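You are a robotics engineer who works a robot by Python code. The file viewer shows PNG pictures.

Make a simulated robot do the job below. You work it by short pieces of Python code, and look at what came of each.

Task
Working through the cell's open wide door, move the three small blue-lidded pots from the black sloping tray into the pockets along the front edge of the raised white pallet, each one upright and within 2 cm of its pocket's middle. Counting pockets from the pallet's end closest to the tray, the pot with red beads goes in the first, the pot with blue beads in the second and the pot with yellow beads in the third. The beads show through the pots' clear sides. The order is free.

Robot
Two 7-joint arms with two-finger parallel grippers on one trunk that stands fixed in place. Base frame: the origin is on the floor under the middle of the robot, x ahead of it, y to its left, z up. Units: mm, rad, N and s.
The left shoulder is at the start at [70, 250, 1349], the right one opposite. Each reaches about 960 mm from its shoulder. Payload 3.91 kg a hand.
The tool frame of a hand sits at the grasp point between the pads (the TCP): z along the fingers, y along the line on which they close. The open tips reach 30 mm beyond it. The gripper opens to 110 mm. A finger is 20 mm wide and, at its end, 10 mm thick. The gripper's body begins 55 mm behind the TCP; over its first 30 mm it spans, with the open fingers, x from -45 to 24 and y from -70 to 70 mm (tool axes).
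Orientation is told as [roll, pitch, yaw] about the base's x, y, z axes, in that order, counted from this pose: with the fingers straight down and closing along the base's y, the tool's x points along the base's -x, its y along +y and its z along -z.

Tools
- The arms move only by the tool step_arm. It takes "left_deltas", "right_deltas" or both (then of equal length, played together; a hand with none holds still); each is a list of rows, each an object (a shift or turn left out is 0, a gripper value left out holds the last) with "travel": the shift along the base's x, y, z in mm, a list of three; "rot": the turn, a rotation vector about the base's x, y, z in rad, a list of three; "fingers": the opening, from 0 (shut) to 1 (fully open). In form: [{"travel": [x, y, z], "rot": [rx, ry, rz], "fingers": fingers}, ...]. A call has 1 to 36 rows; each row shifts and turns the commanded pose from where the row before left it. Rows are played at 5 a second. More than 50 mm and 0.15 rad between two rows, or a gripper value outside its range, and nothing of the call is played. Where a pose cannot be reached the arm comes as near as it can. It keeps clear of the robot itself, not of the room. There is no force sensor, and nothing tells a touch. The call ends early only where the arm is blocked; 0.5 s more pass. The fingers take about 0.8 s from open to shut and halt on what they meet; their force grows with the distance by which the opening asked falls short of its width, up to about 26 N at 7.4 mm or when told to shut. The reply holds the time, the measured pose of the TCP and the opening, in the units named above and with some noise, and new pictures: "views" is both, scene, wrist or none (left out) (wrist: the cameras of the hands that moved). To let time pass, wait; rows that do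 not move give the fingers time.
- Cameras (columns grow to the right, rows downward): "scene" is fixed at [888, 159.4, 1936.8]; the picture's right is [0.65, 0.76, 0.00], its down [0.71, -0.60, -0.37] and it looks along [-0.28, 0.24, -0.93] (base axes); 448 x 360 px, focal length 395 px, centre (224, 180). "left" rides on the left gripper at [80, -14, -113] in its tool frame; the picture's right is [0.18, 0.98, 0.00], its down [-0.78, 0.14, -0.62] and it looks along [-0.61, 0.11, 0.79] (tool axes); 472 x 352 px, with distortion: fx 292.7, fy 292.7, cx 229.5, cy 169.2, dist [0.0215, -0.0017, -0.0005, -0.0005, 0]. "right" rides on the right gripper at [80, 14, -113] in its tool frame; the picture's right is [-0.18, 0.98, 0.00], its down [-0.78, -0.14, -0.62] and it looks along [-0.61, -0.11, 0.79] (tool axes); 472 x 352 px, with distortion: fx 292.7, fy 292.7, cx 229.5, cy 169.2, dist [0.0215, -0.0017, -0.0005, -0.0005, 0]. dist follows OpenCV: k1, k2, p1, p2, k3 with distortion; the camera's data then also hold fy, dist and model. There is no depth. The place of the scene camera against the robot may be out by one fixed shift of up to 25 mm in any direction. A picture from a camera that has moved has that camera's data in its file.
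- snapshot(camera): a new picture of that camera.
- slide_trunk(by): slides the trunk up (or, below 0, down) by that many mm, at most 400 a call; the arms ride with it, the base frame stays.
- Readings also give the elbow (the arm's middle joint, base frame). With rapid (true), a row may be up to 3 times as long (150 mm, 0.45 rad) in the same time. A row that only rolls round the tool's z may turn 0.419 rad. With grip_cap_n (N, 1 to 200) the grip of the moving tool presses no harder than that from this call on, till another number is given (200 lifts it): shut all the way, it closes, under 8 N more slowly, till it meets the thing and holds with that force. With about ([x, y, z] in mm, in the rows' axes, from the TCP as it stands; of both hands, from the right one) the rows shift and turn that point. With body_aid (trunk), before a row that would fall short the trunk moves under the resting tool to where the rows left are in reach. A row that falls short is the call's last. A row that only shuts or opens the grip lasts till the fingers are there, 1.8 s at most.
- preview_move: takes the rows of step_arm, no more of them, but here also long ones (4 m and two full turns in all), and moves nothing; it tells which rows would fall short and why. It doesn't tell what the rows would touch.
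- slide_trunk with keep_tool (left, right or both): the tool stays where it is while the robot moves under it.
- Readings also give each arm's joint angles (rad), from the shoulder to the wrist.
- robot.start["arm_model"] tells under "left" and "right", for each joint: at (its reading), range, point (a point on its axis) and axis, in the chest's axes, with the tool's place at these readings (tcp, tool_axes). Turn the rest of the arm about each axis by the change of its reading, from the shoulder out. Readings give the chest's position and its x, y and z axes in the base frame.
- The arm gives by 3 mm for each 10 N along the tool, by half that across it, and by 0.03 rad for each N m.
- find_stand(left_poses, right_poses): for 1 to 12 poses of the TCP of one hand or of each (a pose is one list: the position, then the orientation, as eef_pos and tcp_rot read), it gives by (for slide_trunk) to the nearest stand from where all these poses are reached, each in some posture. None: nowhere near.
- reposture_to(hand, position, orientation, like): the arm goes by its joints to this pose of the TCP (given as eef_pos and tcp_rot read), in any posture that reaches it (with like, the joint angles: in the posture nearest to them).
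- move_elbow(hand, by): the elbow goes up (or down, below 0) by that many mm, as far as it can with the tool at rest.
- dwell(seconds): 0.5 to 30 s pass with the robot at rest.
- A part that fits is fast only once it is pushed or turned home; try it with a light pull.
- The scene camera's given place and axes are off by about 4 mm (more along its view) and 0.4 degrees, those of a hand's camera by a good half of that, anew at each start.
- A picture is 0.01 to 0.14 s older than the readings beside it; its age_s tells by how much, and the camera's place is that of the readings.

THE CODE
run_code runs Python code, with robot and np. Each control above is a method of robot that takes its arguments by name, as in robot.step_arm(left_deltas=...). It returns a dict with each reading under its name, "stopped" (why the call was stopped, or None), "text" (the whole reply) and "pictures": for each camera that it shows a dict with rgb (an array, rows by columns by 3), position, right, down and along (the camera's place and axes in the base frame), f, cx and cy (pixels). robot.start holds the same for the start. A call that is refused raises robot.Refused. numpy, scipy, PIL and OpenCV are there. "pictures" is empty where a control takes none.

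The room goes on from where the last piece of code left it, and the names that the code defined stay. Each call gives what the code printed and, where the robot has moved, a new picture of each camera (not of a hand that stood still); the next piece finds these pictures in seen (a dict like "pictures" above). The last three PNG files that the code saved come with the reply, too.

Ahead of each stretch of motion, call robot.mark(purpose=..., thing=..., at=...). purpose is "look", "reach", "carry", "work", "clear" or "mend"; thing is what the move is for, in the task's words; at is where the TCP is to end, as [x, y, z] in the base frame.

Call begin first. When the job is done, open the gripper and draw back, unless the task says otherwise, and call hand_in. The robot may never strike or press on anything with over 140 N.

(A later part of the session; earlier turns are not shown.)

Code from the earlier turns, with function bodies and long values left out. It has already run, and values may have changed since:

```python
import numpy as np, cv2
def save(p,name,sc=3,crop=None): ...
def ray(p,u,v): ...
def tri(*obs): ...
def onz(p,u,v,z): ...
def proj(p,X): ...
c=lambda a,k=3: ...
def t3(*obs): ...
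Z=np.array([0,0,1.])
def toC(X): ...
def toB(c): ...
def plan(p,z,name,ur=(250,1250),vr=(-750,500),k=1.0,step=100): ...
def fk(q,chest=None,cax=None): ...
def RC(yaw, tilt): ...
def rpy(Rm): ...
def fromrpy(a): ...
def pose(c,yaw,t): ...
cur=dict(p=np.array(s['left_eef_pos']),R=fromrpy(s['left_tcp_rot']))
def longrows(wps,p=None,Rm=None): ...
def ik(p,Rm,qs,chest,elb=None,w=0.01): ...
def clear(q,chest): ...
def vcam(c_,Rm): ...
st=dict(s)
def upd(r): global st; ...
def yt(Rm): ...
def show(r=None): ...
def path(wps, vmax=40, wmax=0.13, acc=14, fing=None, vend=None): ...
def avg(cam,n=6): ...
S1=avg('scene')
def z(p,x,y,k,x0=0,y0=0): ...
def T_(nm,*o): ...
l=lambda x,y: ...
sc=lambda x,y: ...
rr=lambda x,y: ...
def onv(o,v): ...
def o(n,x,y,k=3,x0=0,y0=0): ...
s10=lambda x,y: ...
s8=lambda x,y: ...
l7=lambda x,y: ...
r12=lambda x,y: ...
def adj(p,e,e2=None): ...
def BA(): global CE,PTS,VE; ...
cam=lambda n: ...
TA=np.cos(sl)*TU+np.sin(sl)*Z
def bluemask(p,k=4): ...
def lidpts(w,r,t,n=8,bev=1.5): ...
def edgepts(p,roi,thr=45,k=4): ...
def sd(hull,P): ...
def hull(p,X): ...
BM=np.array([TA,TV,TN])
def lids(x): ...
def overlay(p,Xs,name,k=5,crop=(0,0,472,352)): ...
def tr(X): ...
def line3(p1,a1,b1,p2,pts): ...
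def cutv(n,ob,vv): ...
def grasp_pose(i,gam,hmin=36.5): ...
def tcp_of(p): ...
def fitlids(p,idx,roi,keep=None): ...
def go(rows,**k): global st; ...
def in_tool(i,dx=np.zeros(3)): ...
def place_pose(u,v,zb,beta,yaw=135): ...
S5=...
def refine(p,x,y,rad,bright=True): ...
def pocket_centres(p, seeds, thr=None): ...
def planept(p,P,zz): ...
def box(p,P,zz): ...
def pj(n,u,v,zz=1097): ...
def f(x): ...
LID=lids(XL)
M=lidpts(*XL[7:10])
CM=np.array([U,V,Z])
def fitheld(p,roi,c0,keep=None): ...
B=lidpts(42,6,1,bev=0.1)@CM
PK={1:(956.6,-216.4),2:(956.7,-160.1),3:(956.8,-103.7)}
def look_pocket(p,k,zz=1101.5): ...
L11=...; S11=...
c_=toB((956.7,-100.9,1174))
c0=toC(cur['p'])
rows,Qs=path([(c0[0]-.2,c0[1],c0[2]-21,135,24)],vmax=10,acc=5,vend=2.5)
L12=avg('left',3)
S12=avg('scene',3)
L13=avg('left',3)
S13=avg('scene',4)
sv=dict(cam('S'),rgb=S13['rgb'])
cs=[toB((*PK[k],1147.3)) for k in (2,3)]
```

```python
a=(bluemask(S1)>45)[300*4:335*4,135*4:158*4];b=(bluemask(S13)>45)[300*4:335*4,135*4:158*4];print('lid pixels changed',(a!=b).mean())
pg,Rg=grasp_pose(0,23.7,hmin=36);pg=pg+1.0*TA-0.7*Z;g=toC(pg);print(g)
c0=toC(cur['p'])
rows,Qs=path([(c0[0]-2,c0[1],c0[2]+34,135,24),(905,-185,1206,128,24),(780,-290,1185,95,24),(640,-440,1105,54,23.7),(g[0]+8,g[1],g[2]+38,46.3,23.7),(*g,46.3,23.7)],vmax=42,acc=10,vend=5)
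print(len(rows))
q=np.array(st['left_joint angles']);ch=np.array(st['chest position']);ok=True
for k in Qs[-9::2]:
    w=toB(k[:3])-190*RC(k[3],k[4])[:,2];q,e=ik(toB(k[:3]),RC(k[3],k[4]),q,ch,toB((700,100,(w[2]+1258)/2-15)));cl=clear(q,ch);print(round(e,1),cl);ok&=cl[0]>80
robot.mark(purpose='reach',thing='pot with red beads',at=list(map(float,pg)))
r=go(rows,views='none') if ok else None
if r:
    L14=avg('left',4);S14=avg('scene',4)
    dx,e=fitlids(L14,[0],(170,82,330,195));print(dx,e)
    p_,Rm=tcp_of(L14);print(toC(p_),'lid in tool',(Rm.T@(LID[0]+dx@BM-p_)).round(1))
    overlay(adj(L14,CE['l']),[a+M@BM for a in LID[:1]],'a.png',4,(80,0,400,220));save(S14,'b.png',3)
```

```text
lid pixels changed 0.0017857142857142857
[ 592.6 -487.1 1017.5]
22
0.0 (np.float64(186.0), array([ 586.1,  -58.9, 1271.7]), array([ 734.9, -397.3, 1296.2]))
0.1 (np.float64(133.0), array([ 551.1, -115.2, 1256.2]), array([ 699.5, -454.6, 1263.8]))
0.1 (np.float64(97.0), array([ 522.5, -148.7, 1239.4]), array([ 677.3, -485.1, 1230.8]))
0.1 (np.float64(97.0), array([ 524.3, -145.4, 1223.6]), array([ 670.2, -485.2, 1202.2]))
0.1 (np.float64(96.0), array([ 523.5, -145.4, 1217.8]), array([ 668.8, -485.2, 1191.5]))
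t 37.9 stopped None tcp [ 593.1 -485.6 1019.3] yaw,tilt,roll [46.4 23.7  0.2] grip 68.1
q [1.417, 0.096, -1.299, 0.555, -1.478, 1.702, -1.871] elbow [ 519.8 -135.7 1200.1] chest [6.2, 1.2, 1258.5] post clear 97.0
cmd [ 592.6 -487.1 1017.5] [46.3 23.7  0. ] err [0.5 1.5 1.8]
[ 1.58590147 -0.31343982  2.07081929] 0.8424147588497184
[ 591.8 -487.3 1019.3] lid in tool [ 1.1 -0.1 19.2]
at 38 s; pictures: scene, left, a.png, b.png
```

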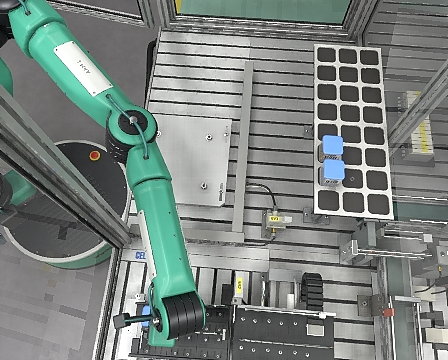

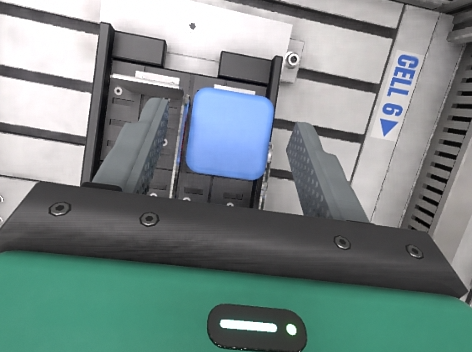

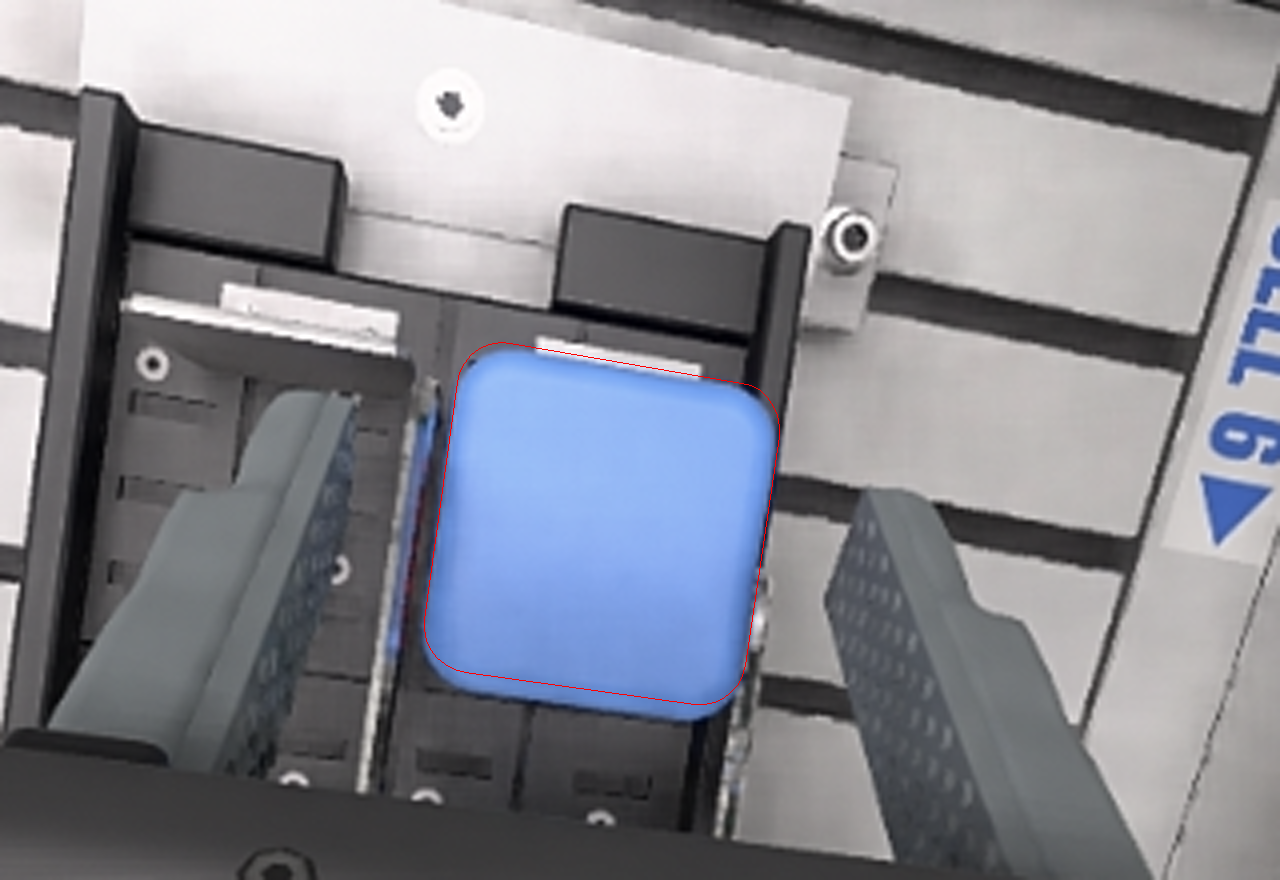

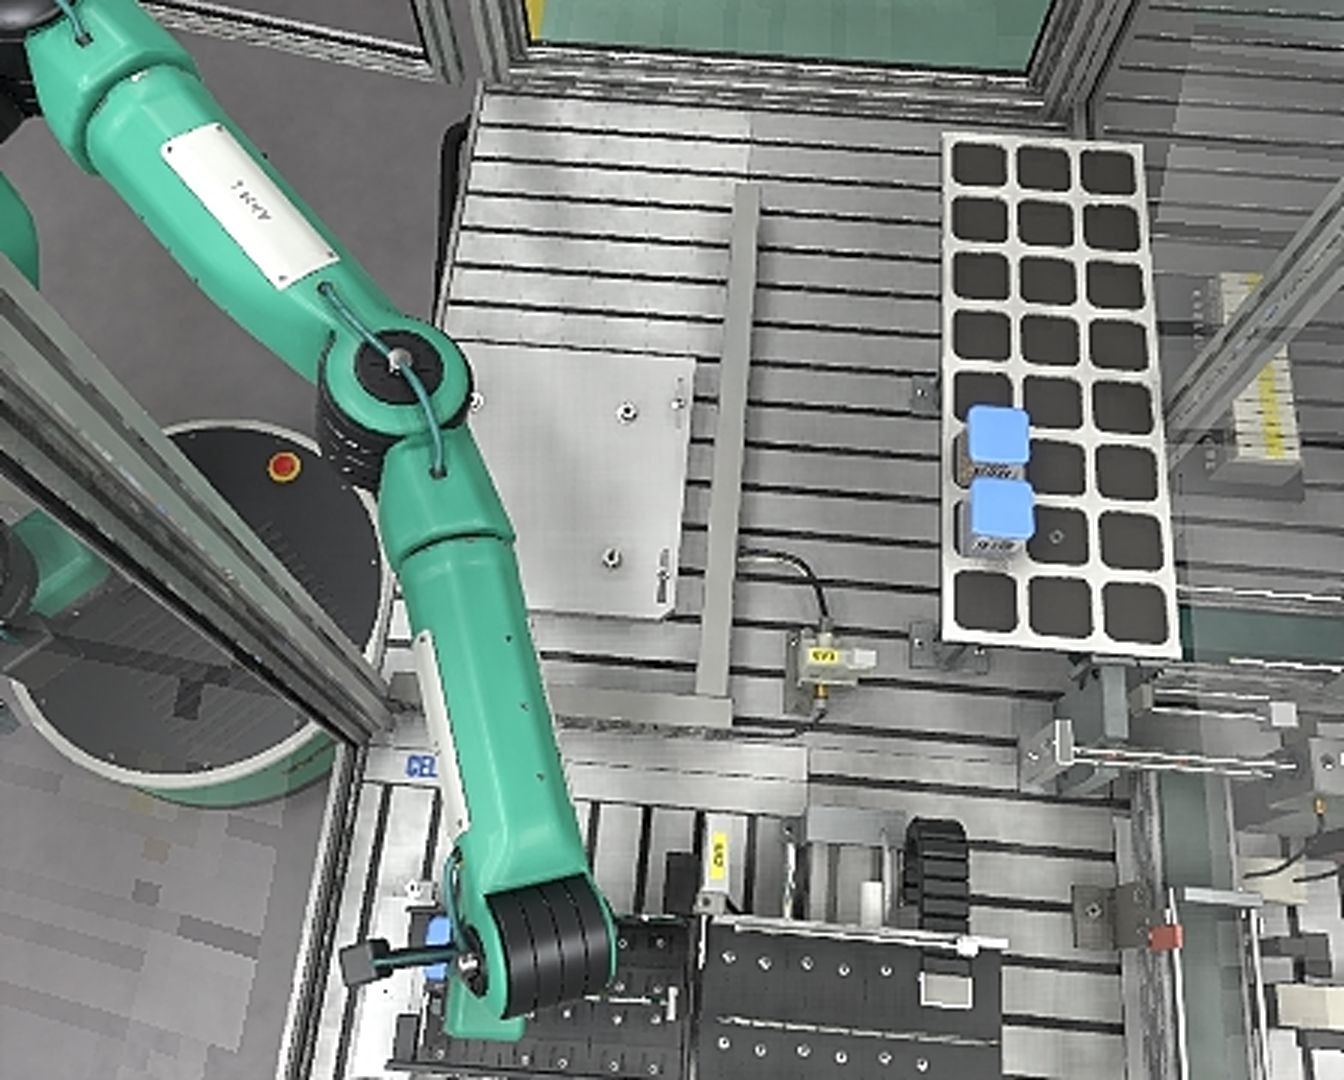

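```python
r=go([{'travel':[0,0,-1.5],'fingers':0.55},{'fingers':0.0}],views='none')
L15=avg('left',3)
Mq=M.copy();Mq[:,0]*=46.4/44.6;Mq[:,1]*=44/44.6;M=Mq
dx,e=fitlids(L15,[0],(170,82,330,195));print(dx,e)
p_,Rm=tcp_of(L15);LT=Rm.T@(LID[0]+dx@BM-p_);print(toC(p_),'lid in tool',LT.round(1))
overlay(adj(L15,CE['l']),[LID[0]+dx@BM+M@BM],'a.png',4,(80,0,400,220))
```

```text
t 39.6 stopped None tcp [ 592.9 -486.1 1017. ] yaw,tilt,roll [46.4 23.4 -0. ] grip 43.1
q [1.414, 0.101, -1.3, 0.565, -1.482, 1.695, -1.868] elbow [ 523.3 -138.9 1199.9] chest [6.3, 1.1, 1258.5] post clear 98.0
cmd [ 592.6 -487.1 1016. ] [46.3 23.7  0. ] err [0.3 1.  1. ]
[2.186227   0.86879751 0.75884867] 0.4073310006520097
[ 592.6 -486.5 1018.1] lid in tool [ 1.1  0.3 19. ]
at 40 s; pictures: scene, left, a.png
```

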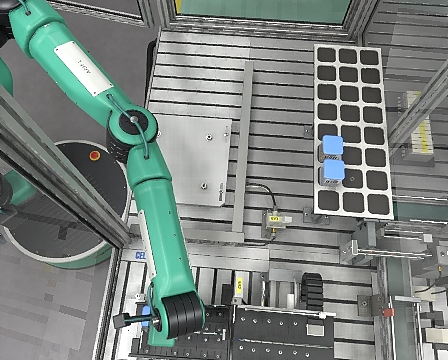

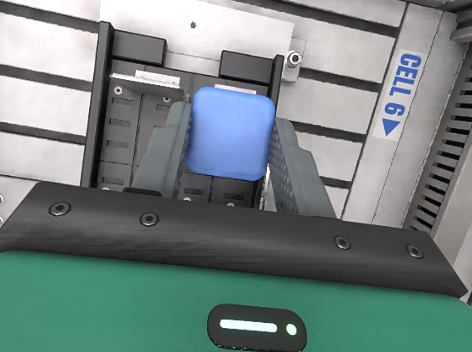

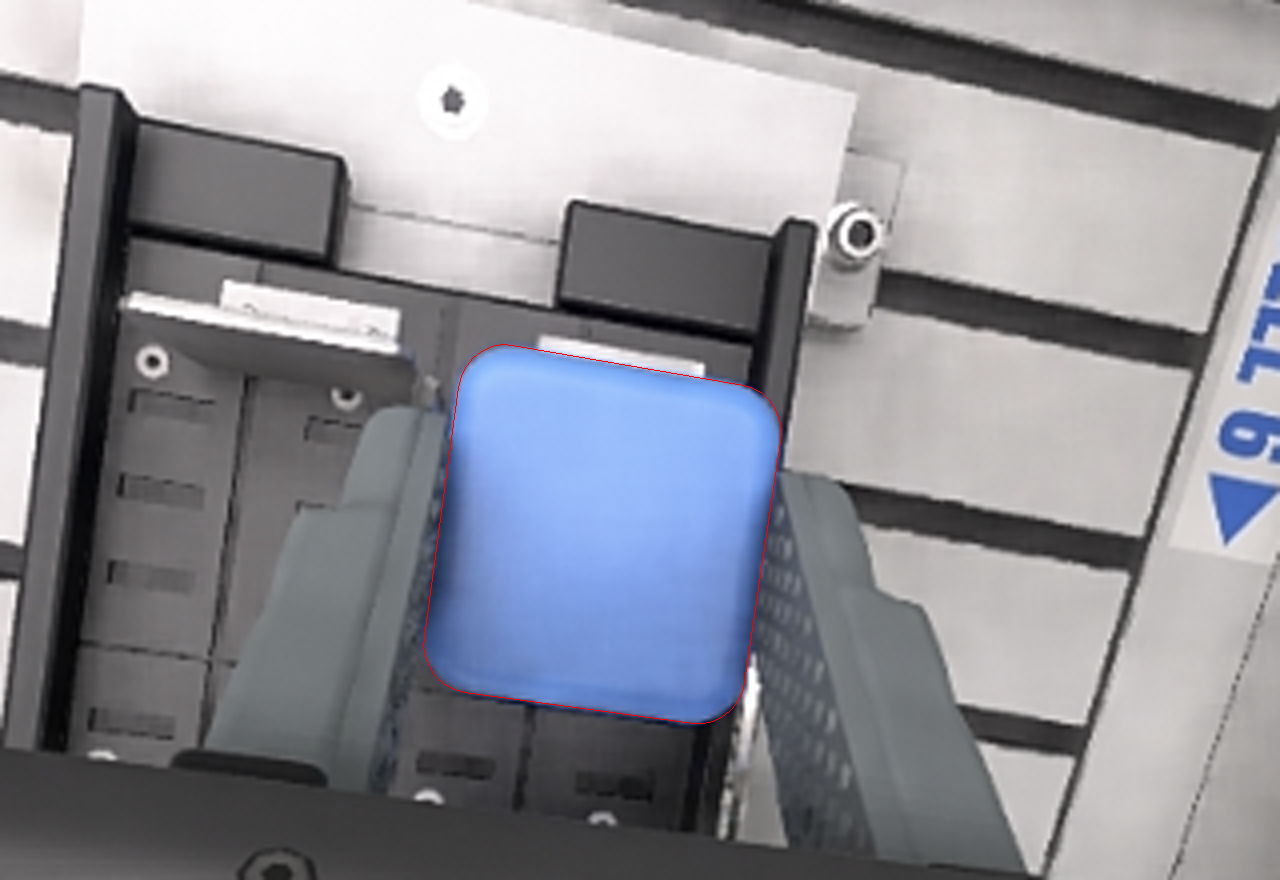

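```python
M=M[:,[1,0,2]]
LT=np.array([1.0,0.3,19.2])
pp,Rp=place_pose(PK[1][0]-1,PK[1][1]-.8,1096,36);ph=toC(pp+20*Z);print(toC(pp),ph)
robot.mark(purpose='carry',thing='pot with red beads',at=list(map(float,pp)))
c0=toC(cur['p'])
rows,Qs=path([(c0[0]+2,c0[1],c0[2]+45,46.3,23.7),(628,-445,1128,54,27),(785,-310,1198,100,36),(915,-222,1197,131,36),(*ph,135,36)],vmax=40,acc=10)
print(len(rows))
r=go(rows,views='none')
if r:
    L16=avg('left',4);S16=avg('scene',4);look_pocket(L16,1)
    p_,Rm=tcp_of(L16);c_=p_+Rm@LT
    overlay(dict(cam('S'),rgb=S16['rgb']),[c_+M@CM,c_+B-[0,0,49.5]],'c.png',14,(305,155,370,220))
```

```text
[ 955.9 -205.1 1161.4] [ 955.9 -205.1 1181.4]
20
t 45.0 stopped None tcp [ 954.7 -203.9 1185. ] yaw,tilt,roll [1.349e+02 3.590e+01 1.000e-01] grip 43.1
q [1.587, 0.688, -1.103, 0.452, -1.459, 1.461, -1.037] elbow [ 622.4   67.9 1273.5] chest [5.9, 2.4, 1259.8] post clear 386.0
cmd [ 955.9 -205.1 1181.4] [135.  36.   0.] err [-1.2  1.2  3.6]
tcp [ 956.6 -203.8 1185. ] [134.95  35.92  -0.2 ] lid [ 956.4 -215.9 1170.1]
at 45 s; pictures: scene, left, b.png, a.png, c.png
```

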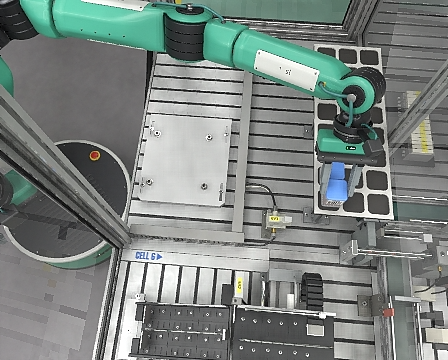

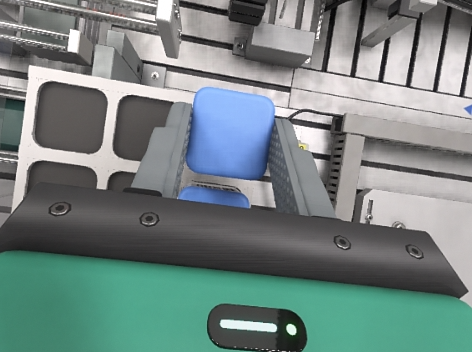

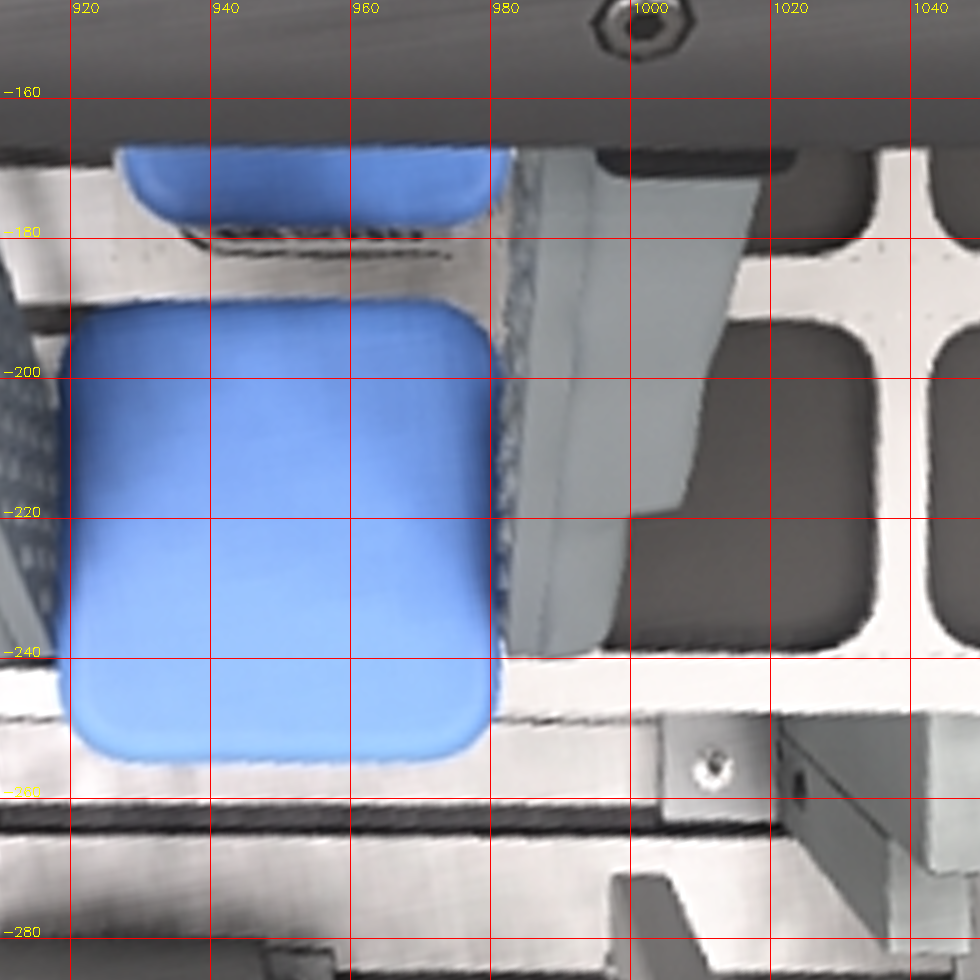

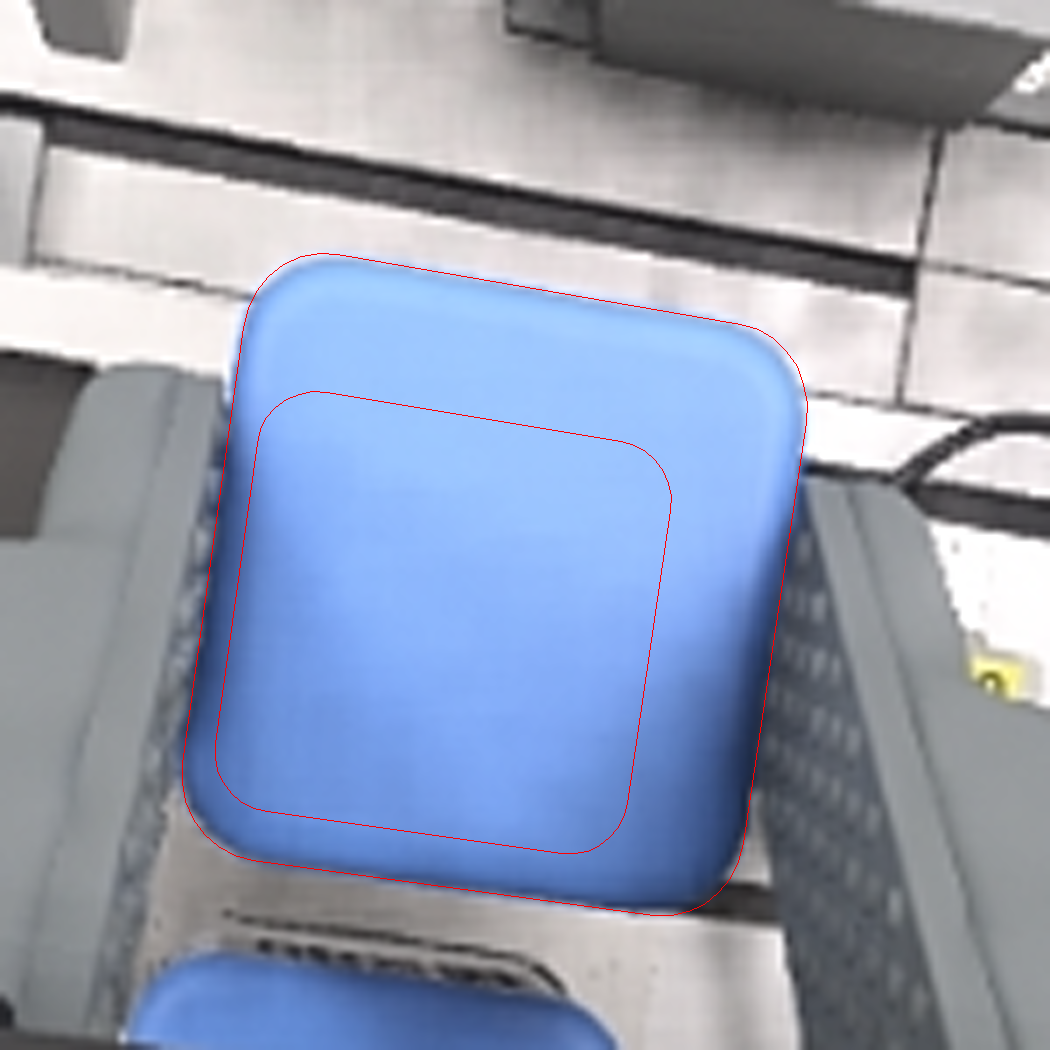

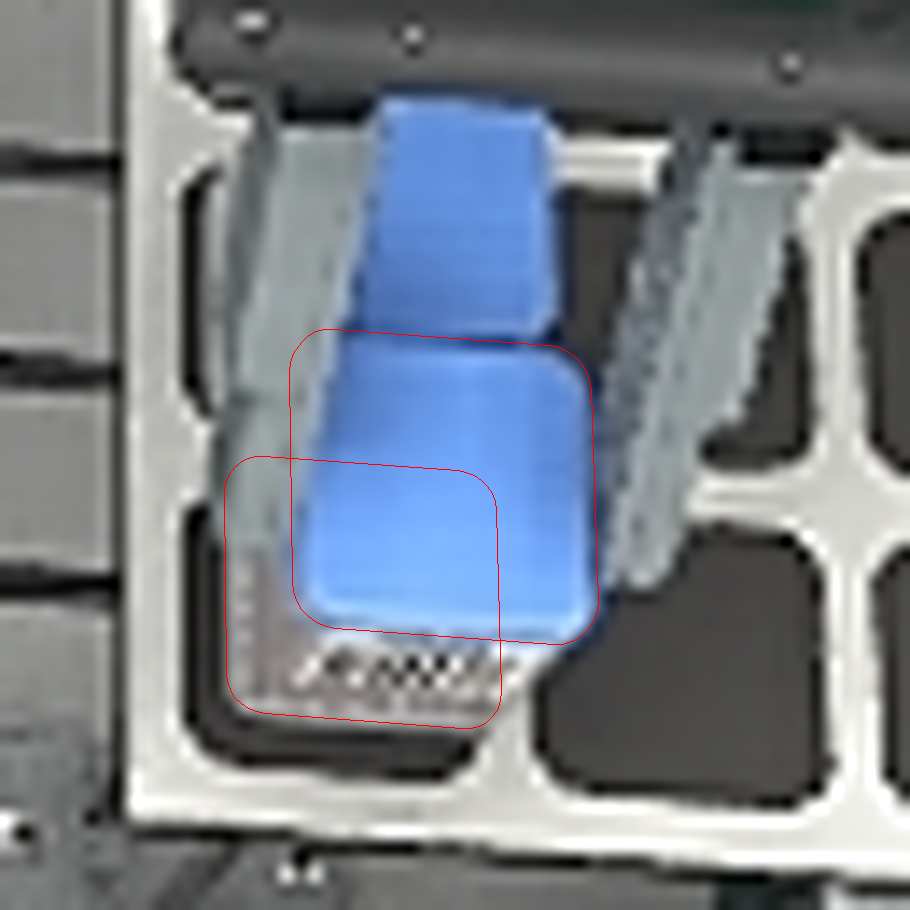

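```python
c0=toC(cur['p'])
rows,Qs=path([(c0[0]+.4,c0[1]+.4,c0[2]-22.5,135,36)],vmax=10,acc=5,vend=2.5)
r=go(rows,views='none')
L17=avg('left',3);S17=avg('scene',4);look_pocket(L17,1)
cs=[toB((*PK[k],1147.3)) for k in (1,2)]
overlay(dict(cam('S'),rgb=S17['rgb']),[c_+M@CM for c_ in cs]+[c_+B-[0,0,49.5] for c_ in cs],'c.png',14,(305,155,370,220))
for p in (L16,L17):
    P=edgepts(p,(180,80,290,183));print(P.min(0),P.max(0))
```

```text
t 46.6 stopped None tcp [ 955.7 -202.7 1162.9] yaw,tilt,roll [135.  36.   0.] grip 43.1
q [1.548, 0.695, -1.098, 0.463, -1.449, 1.433, -1.051] elbow [ 622.2   71.8 1263.2] chest [5.9, 1.7, 1259.6] post clear 388.0
cmd [ 956.3 -204.7 1158.9] [135.  36.   0.] err [-0.6  2.   4. ]
tcp [ 957.1 -203.  1161. ] [134.99  36.02  -0.22] lid [ 956.9 -215.1 1146.1]
[185.375  86.125] [274.625 179.125]
[185.375  86.125] [274.875 179.125]
at 47 s; pictures: scene, left, b.png, a.png, c.png
```

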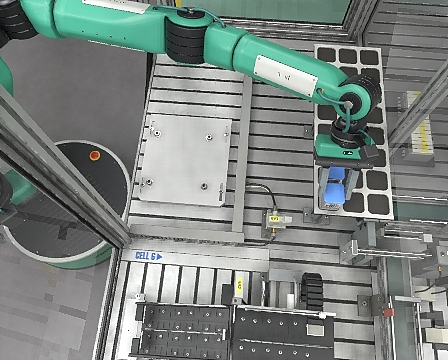

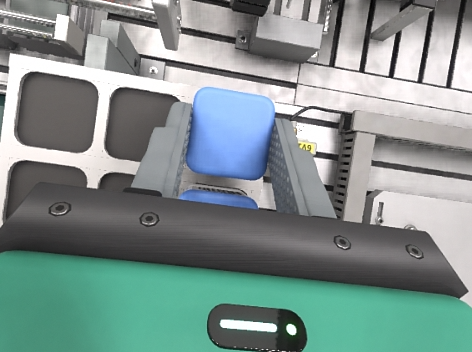

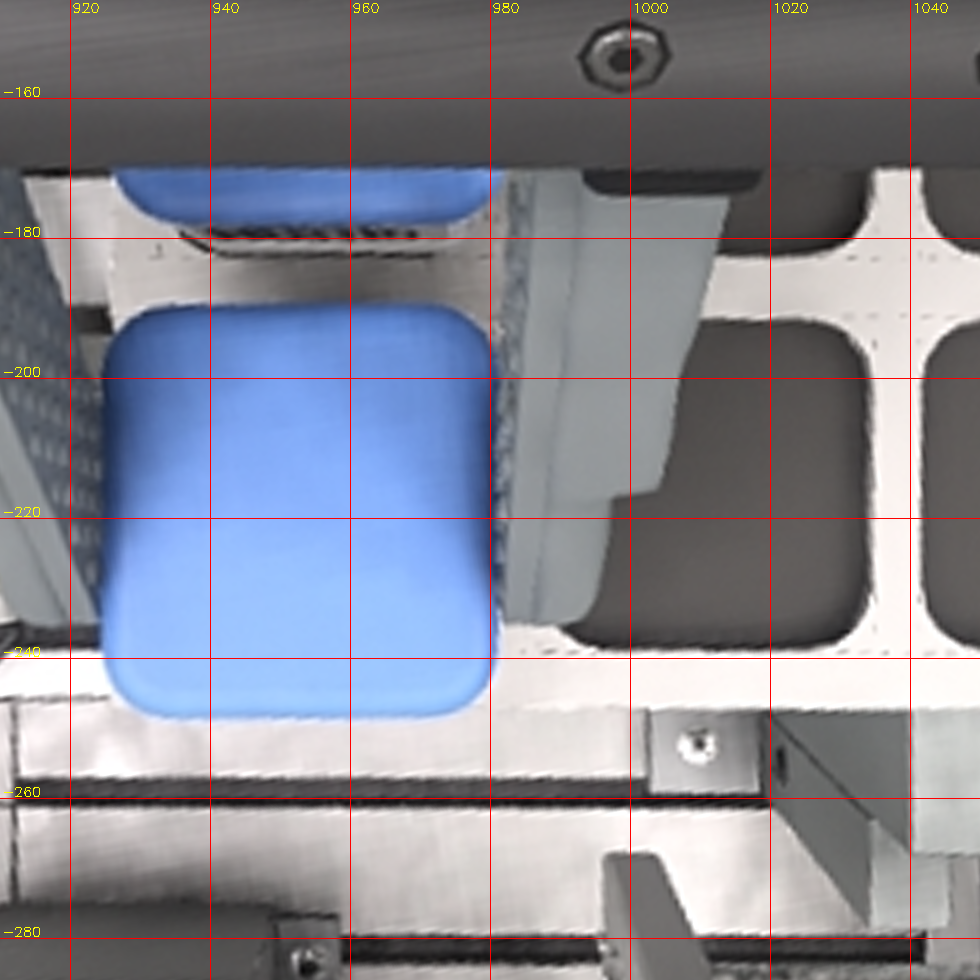

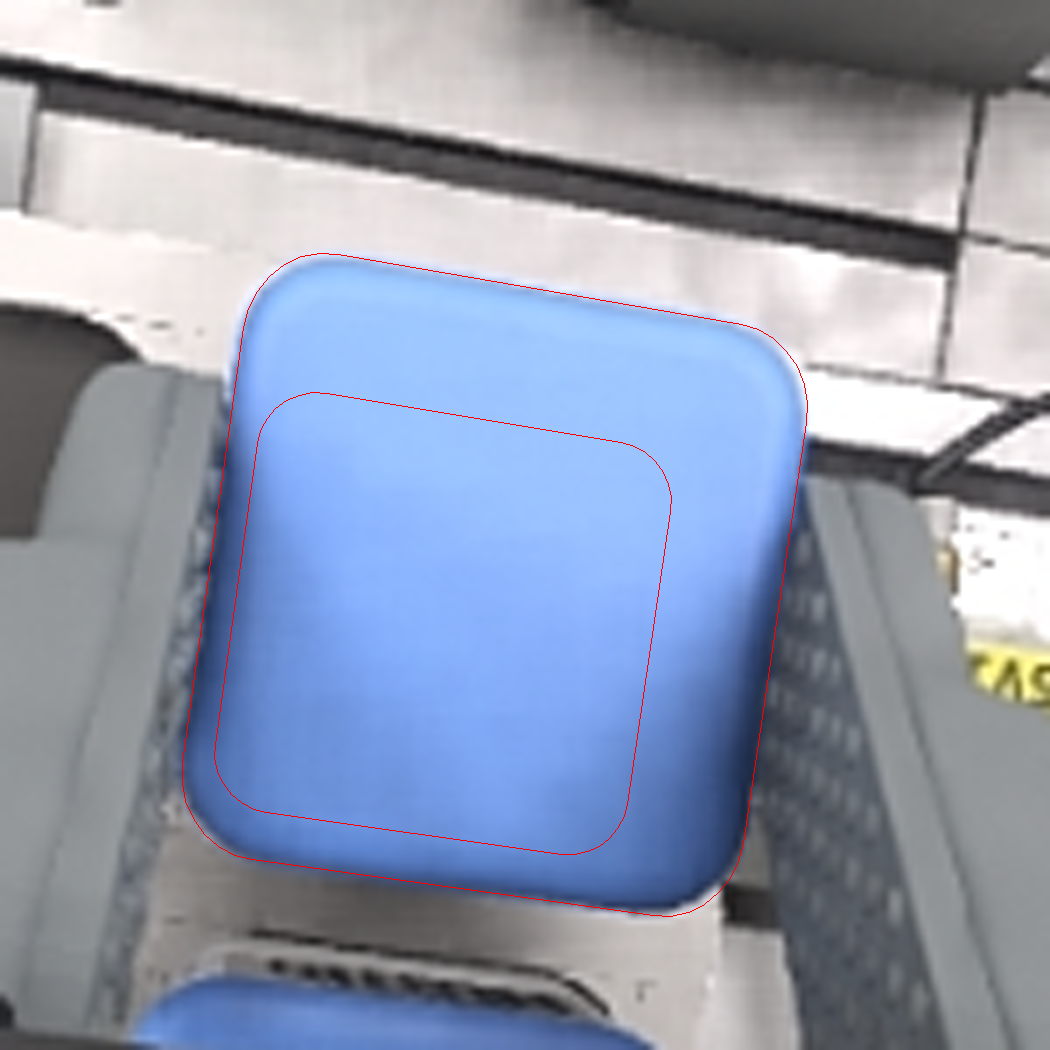

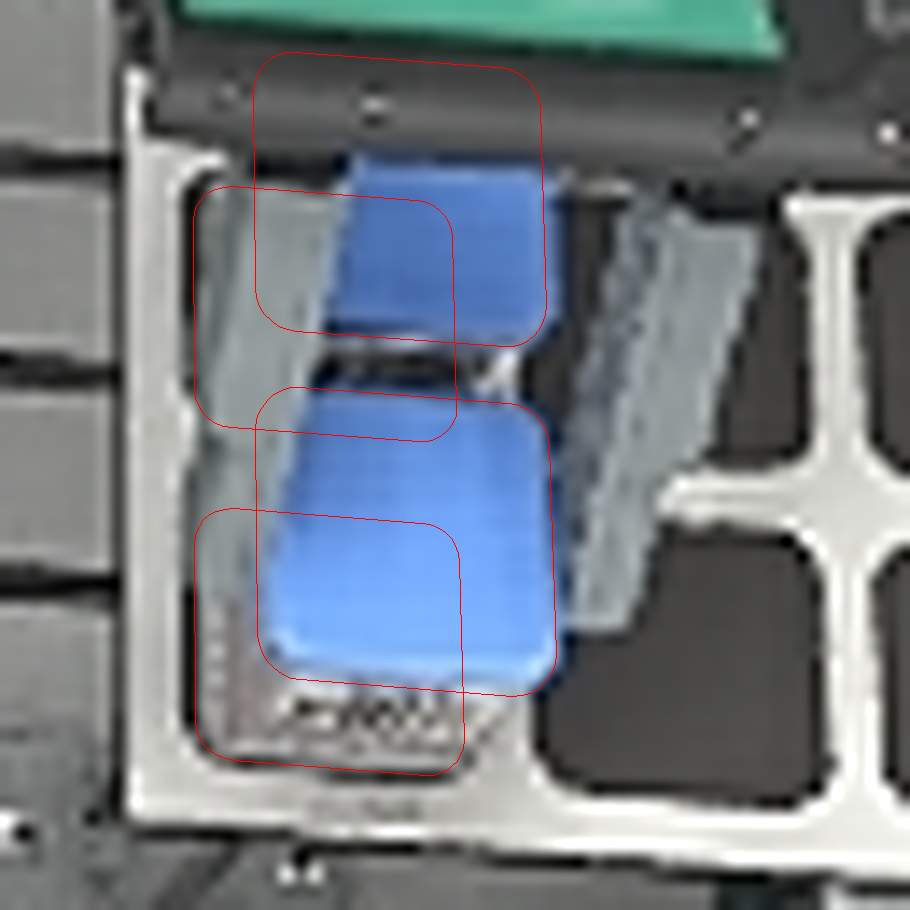

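```python
end=(700,-80,1250)
robot.mark(purpose='clear',thing='pot with red beads',at=list(map(float,toB(end))))
c0=toC(cur['p'])
rows,Qs=path([(c0[0]-2,c0[1]+3,c0[2]+34,135,36),(890,-175,1225,130,33),(*end,105,18)],vmax=40,acc=10)
r=go([{'fingers':0.64}]+rows,views='none')
S18=avg('scene',6)
cs=[toB((*PK[k],1147.3)) for k in (1,2,3)]
sv=dict(cam('S'),rgb=S18['rgb'])
overlay(sv,[c_+M@CM for c_ in cs],'a.png',11,(300,125,385,220));save(S18,'b.png',3)
hsv=cv2.cvtColor(S18['rgb'],cv2.COLOR_RGB2HSV).astype(float);hsv[...,1]*=3.5
save(cv2.cvtColor(np.clip(hsv,0,255).astype(np.uint8),cv2.COLOR_HSV2RGB),'c.png',10,(300,125,385,220))
bm=(bluemask(S18)>55).astype(np.uint8);bm[:125*4]=0;bm[220*4:]=0;bm[:,:300*4]=0;bm[:,360*4:]=0
n,lab,stt,cen=cv2.connectedComponentsWithStats(bm)
for i in range(1,n):
    if stt[i,4]>2000: print(toC(onz(sv,*((cen[i]+.5)/4-.5),1146)),stt[i,4])
print(PK)
```

```text
t 50.8 stopped None tcp [ 699.1  -79.  1251.7] yaw,tilt,roll [1.053e+02 1.760e+01 1.000e-01] grip 70.3
q [1.546, 1.218, -1.077, 1.667, -1.293, 1.824, -0.766] elbow [ 596.9  277.  1264.8] chest [5.1, 2.5, 1260.3] post clear 343.0
cmd [ 700.  -80. 1250.] [105.  18.   0.] err [-0.9  1.   1.7]
[ 956.4 -102.1 1146. ] 6007
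[ 958.  -161.2 1146. ] 6527
[ 957.1 -216.2 1146. ] 6915
{1: (956.6, -216.4), 2: (956.7, -160.1), 3: (956.8, -103.7)}
at 51 s; pictures: scene, left, a.png, b.png, c.png
```

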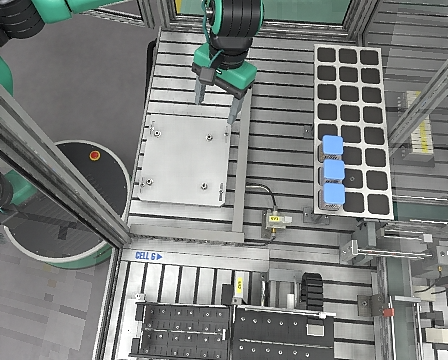

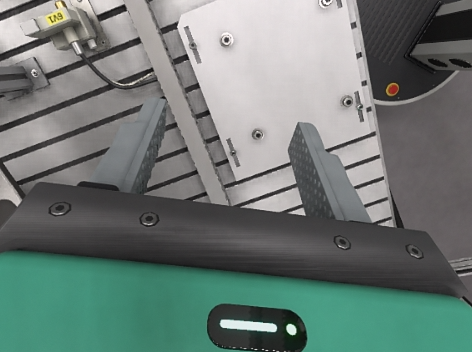

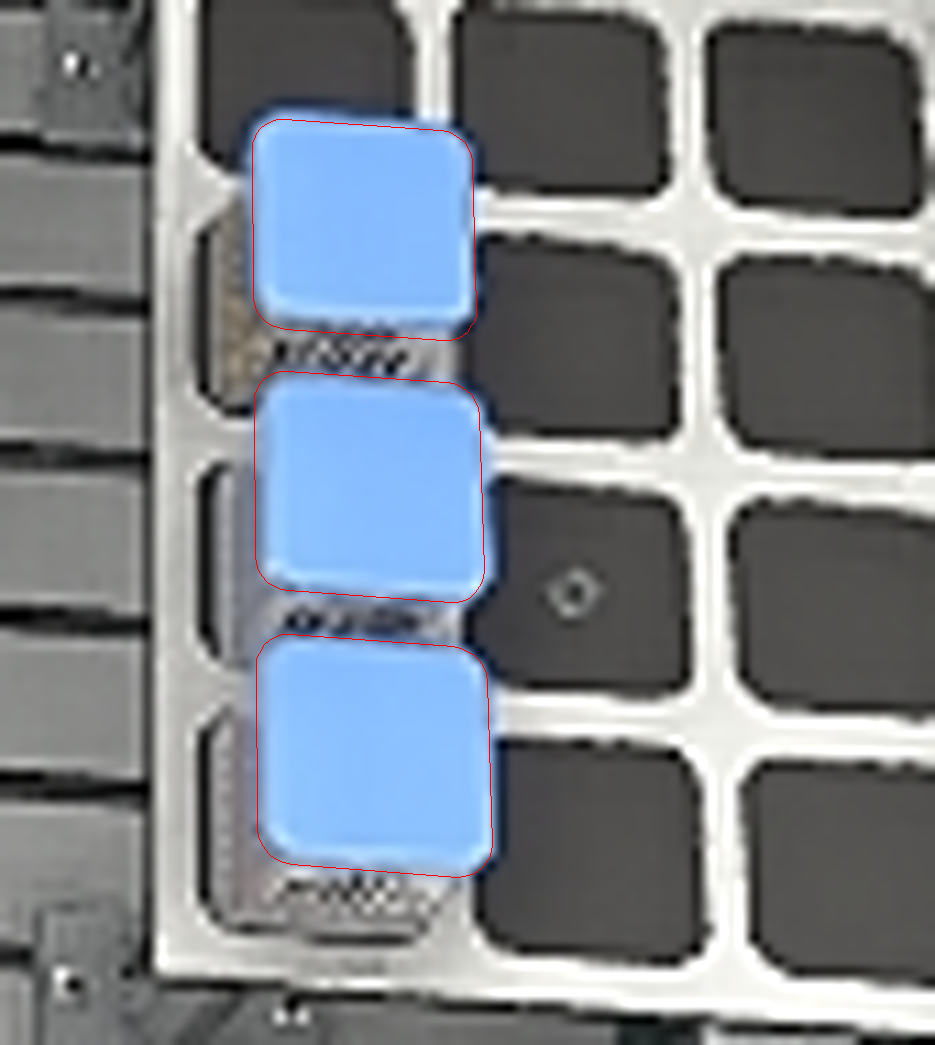

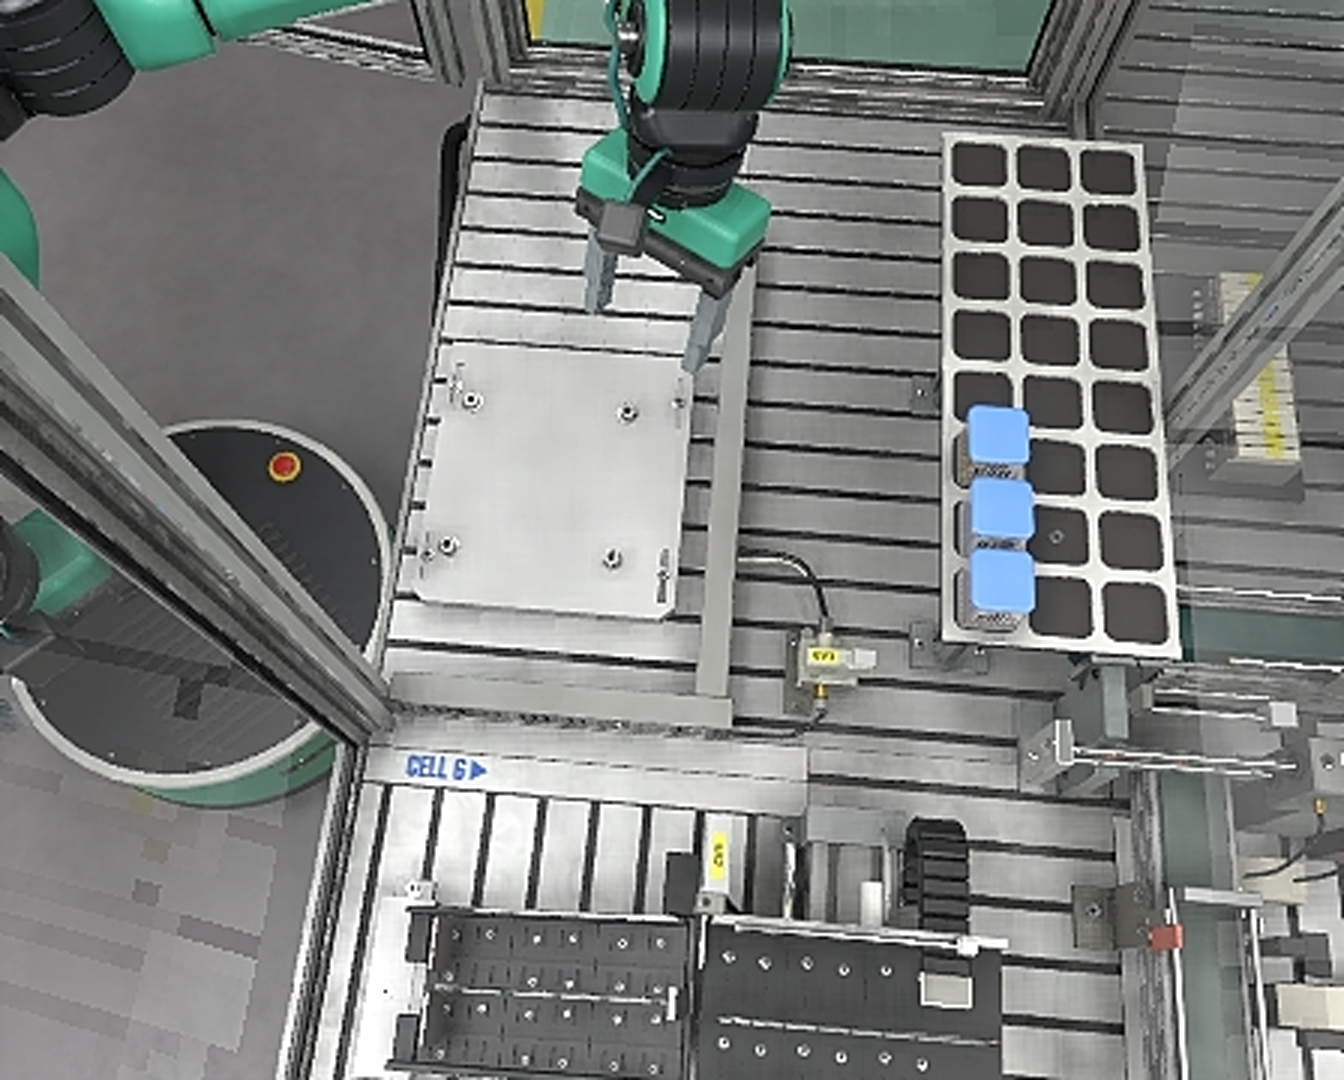

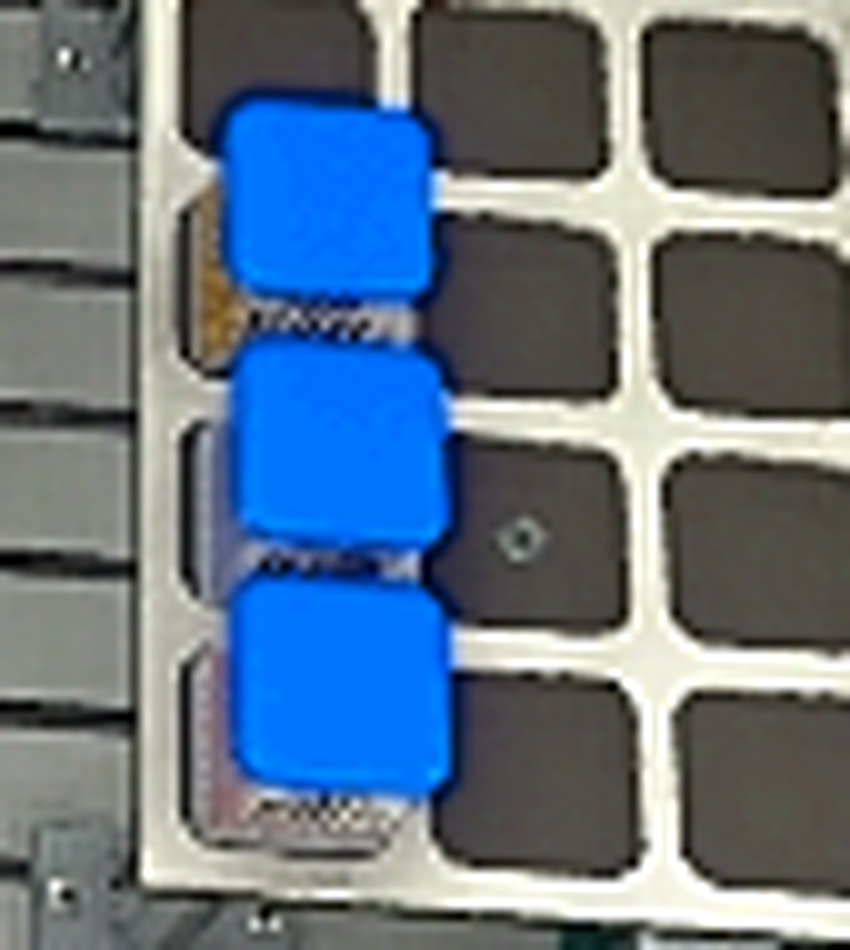

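Request:
hand_in()

```text
Handed in.
```

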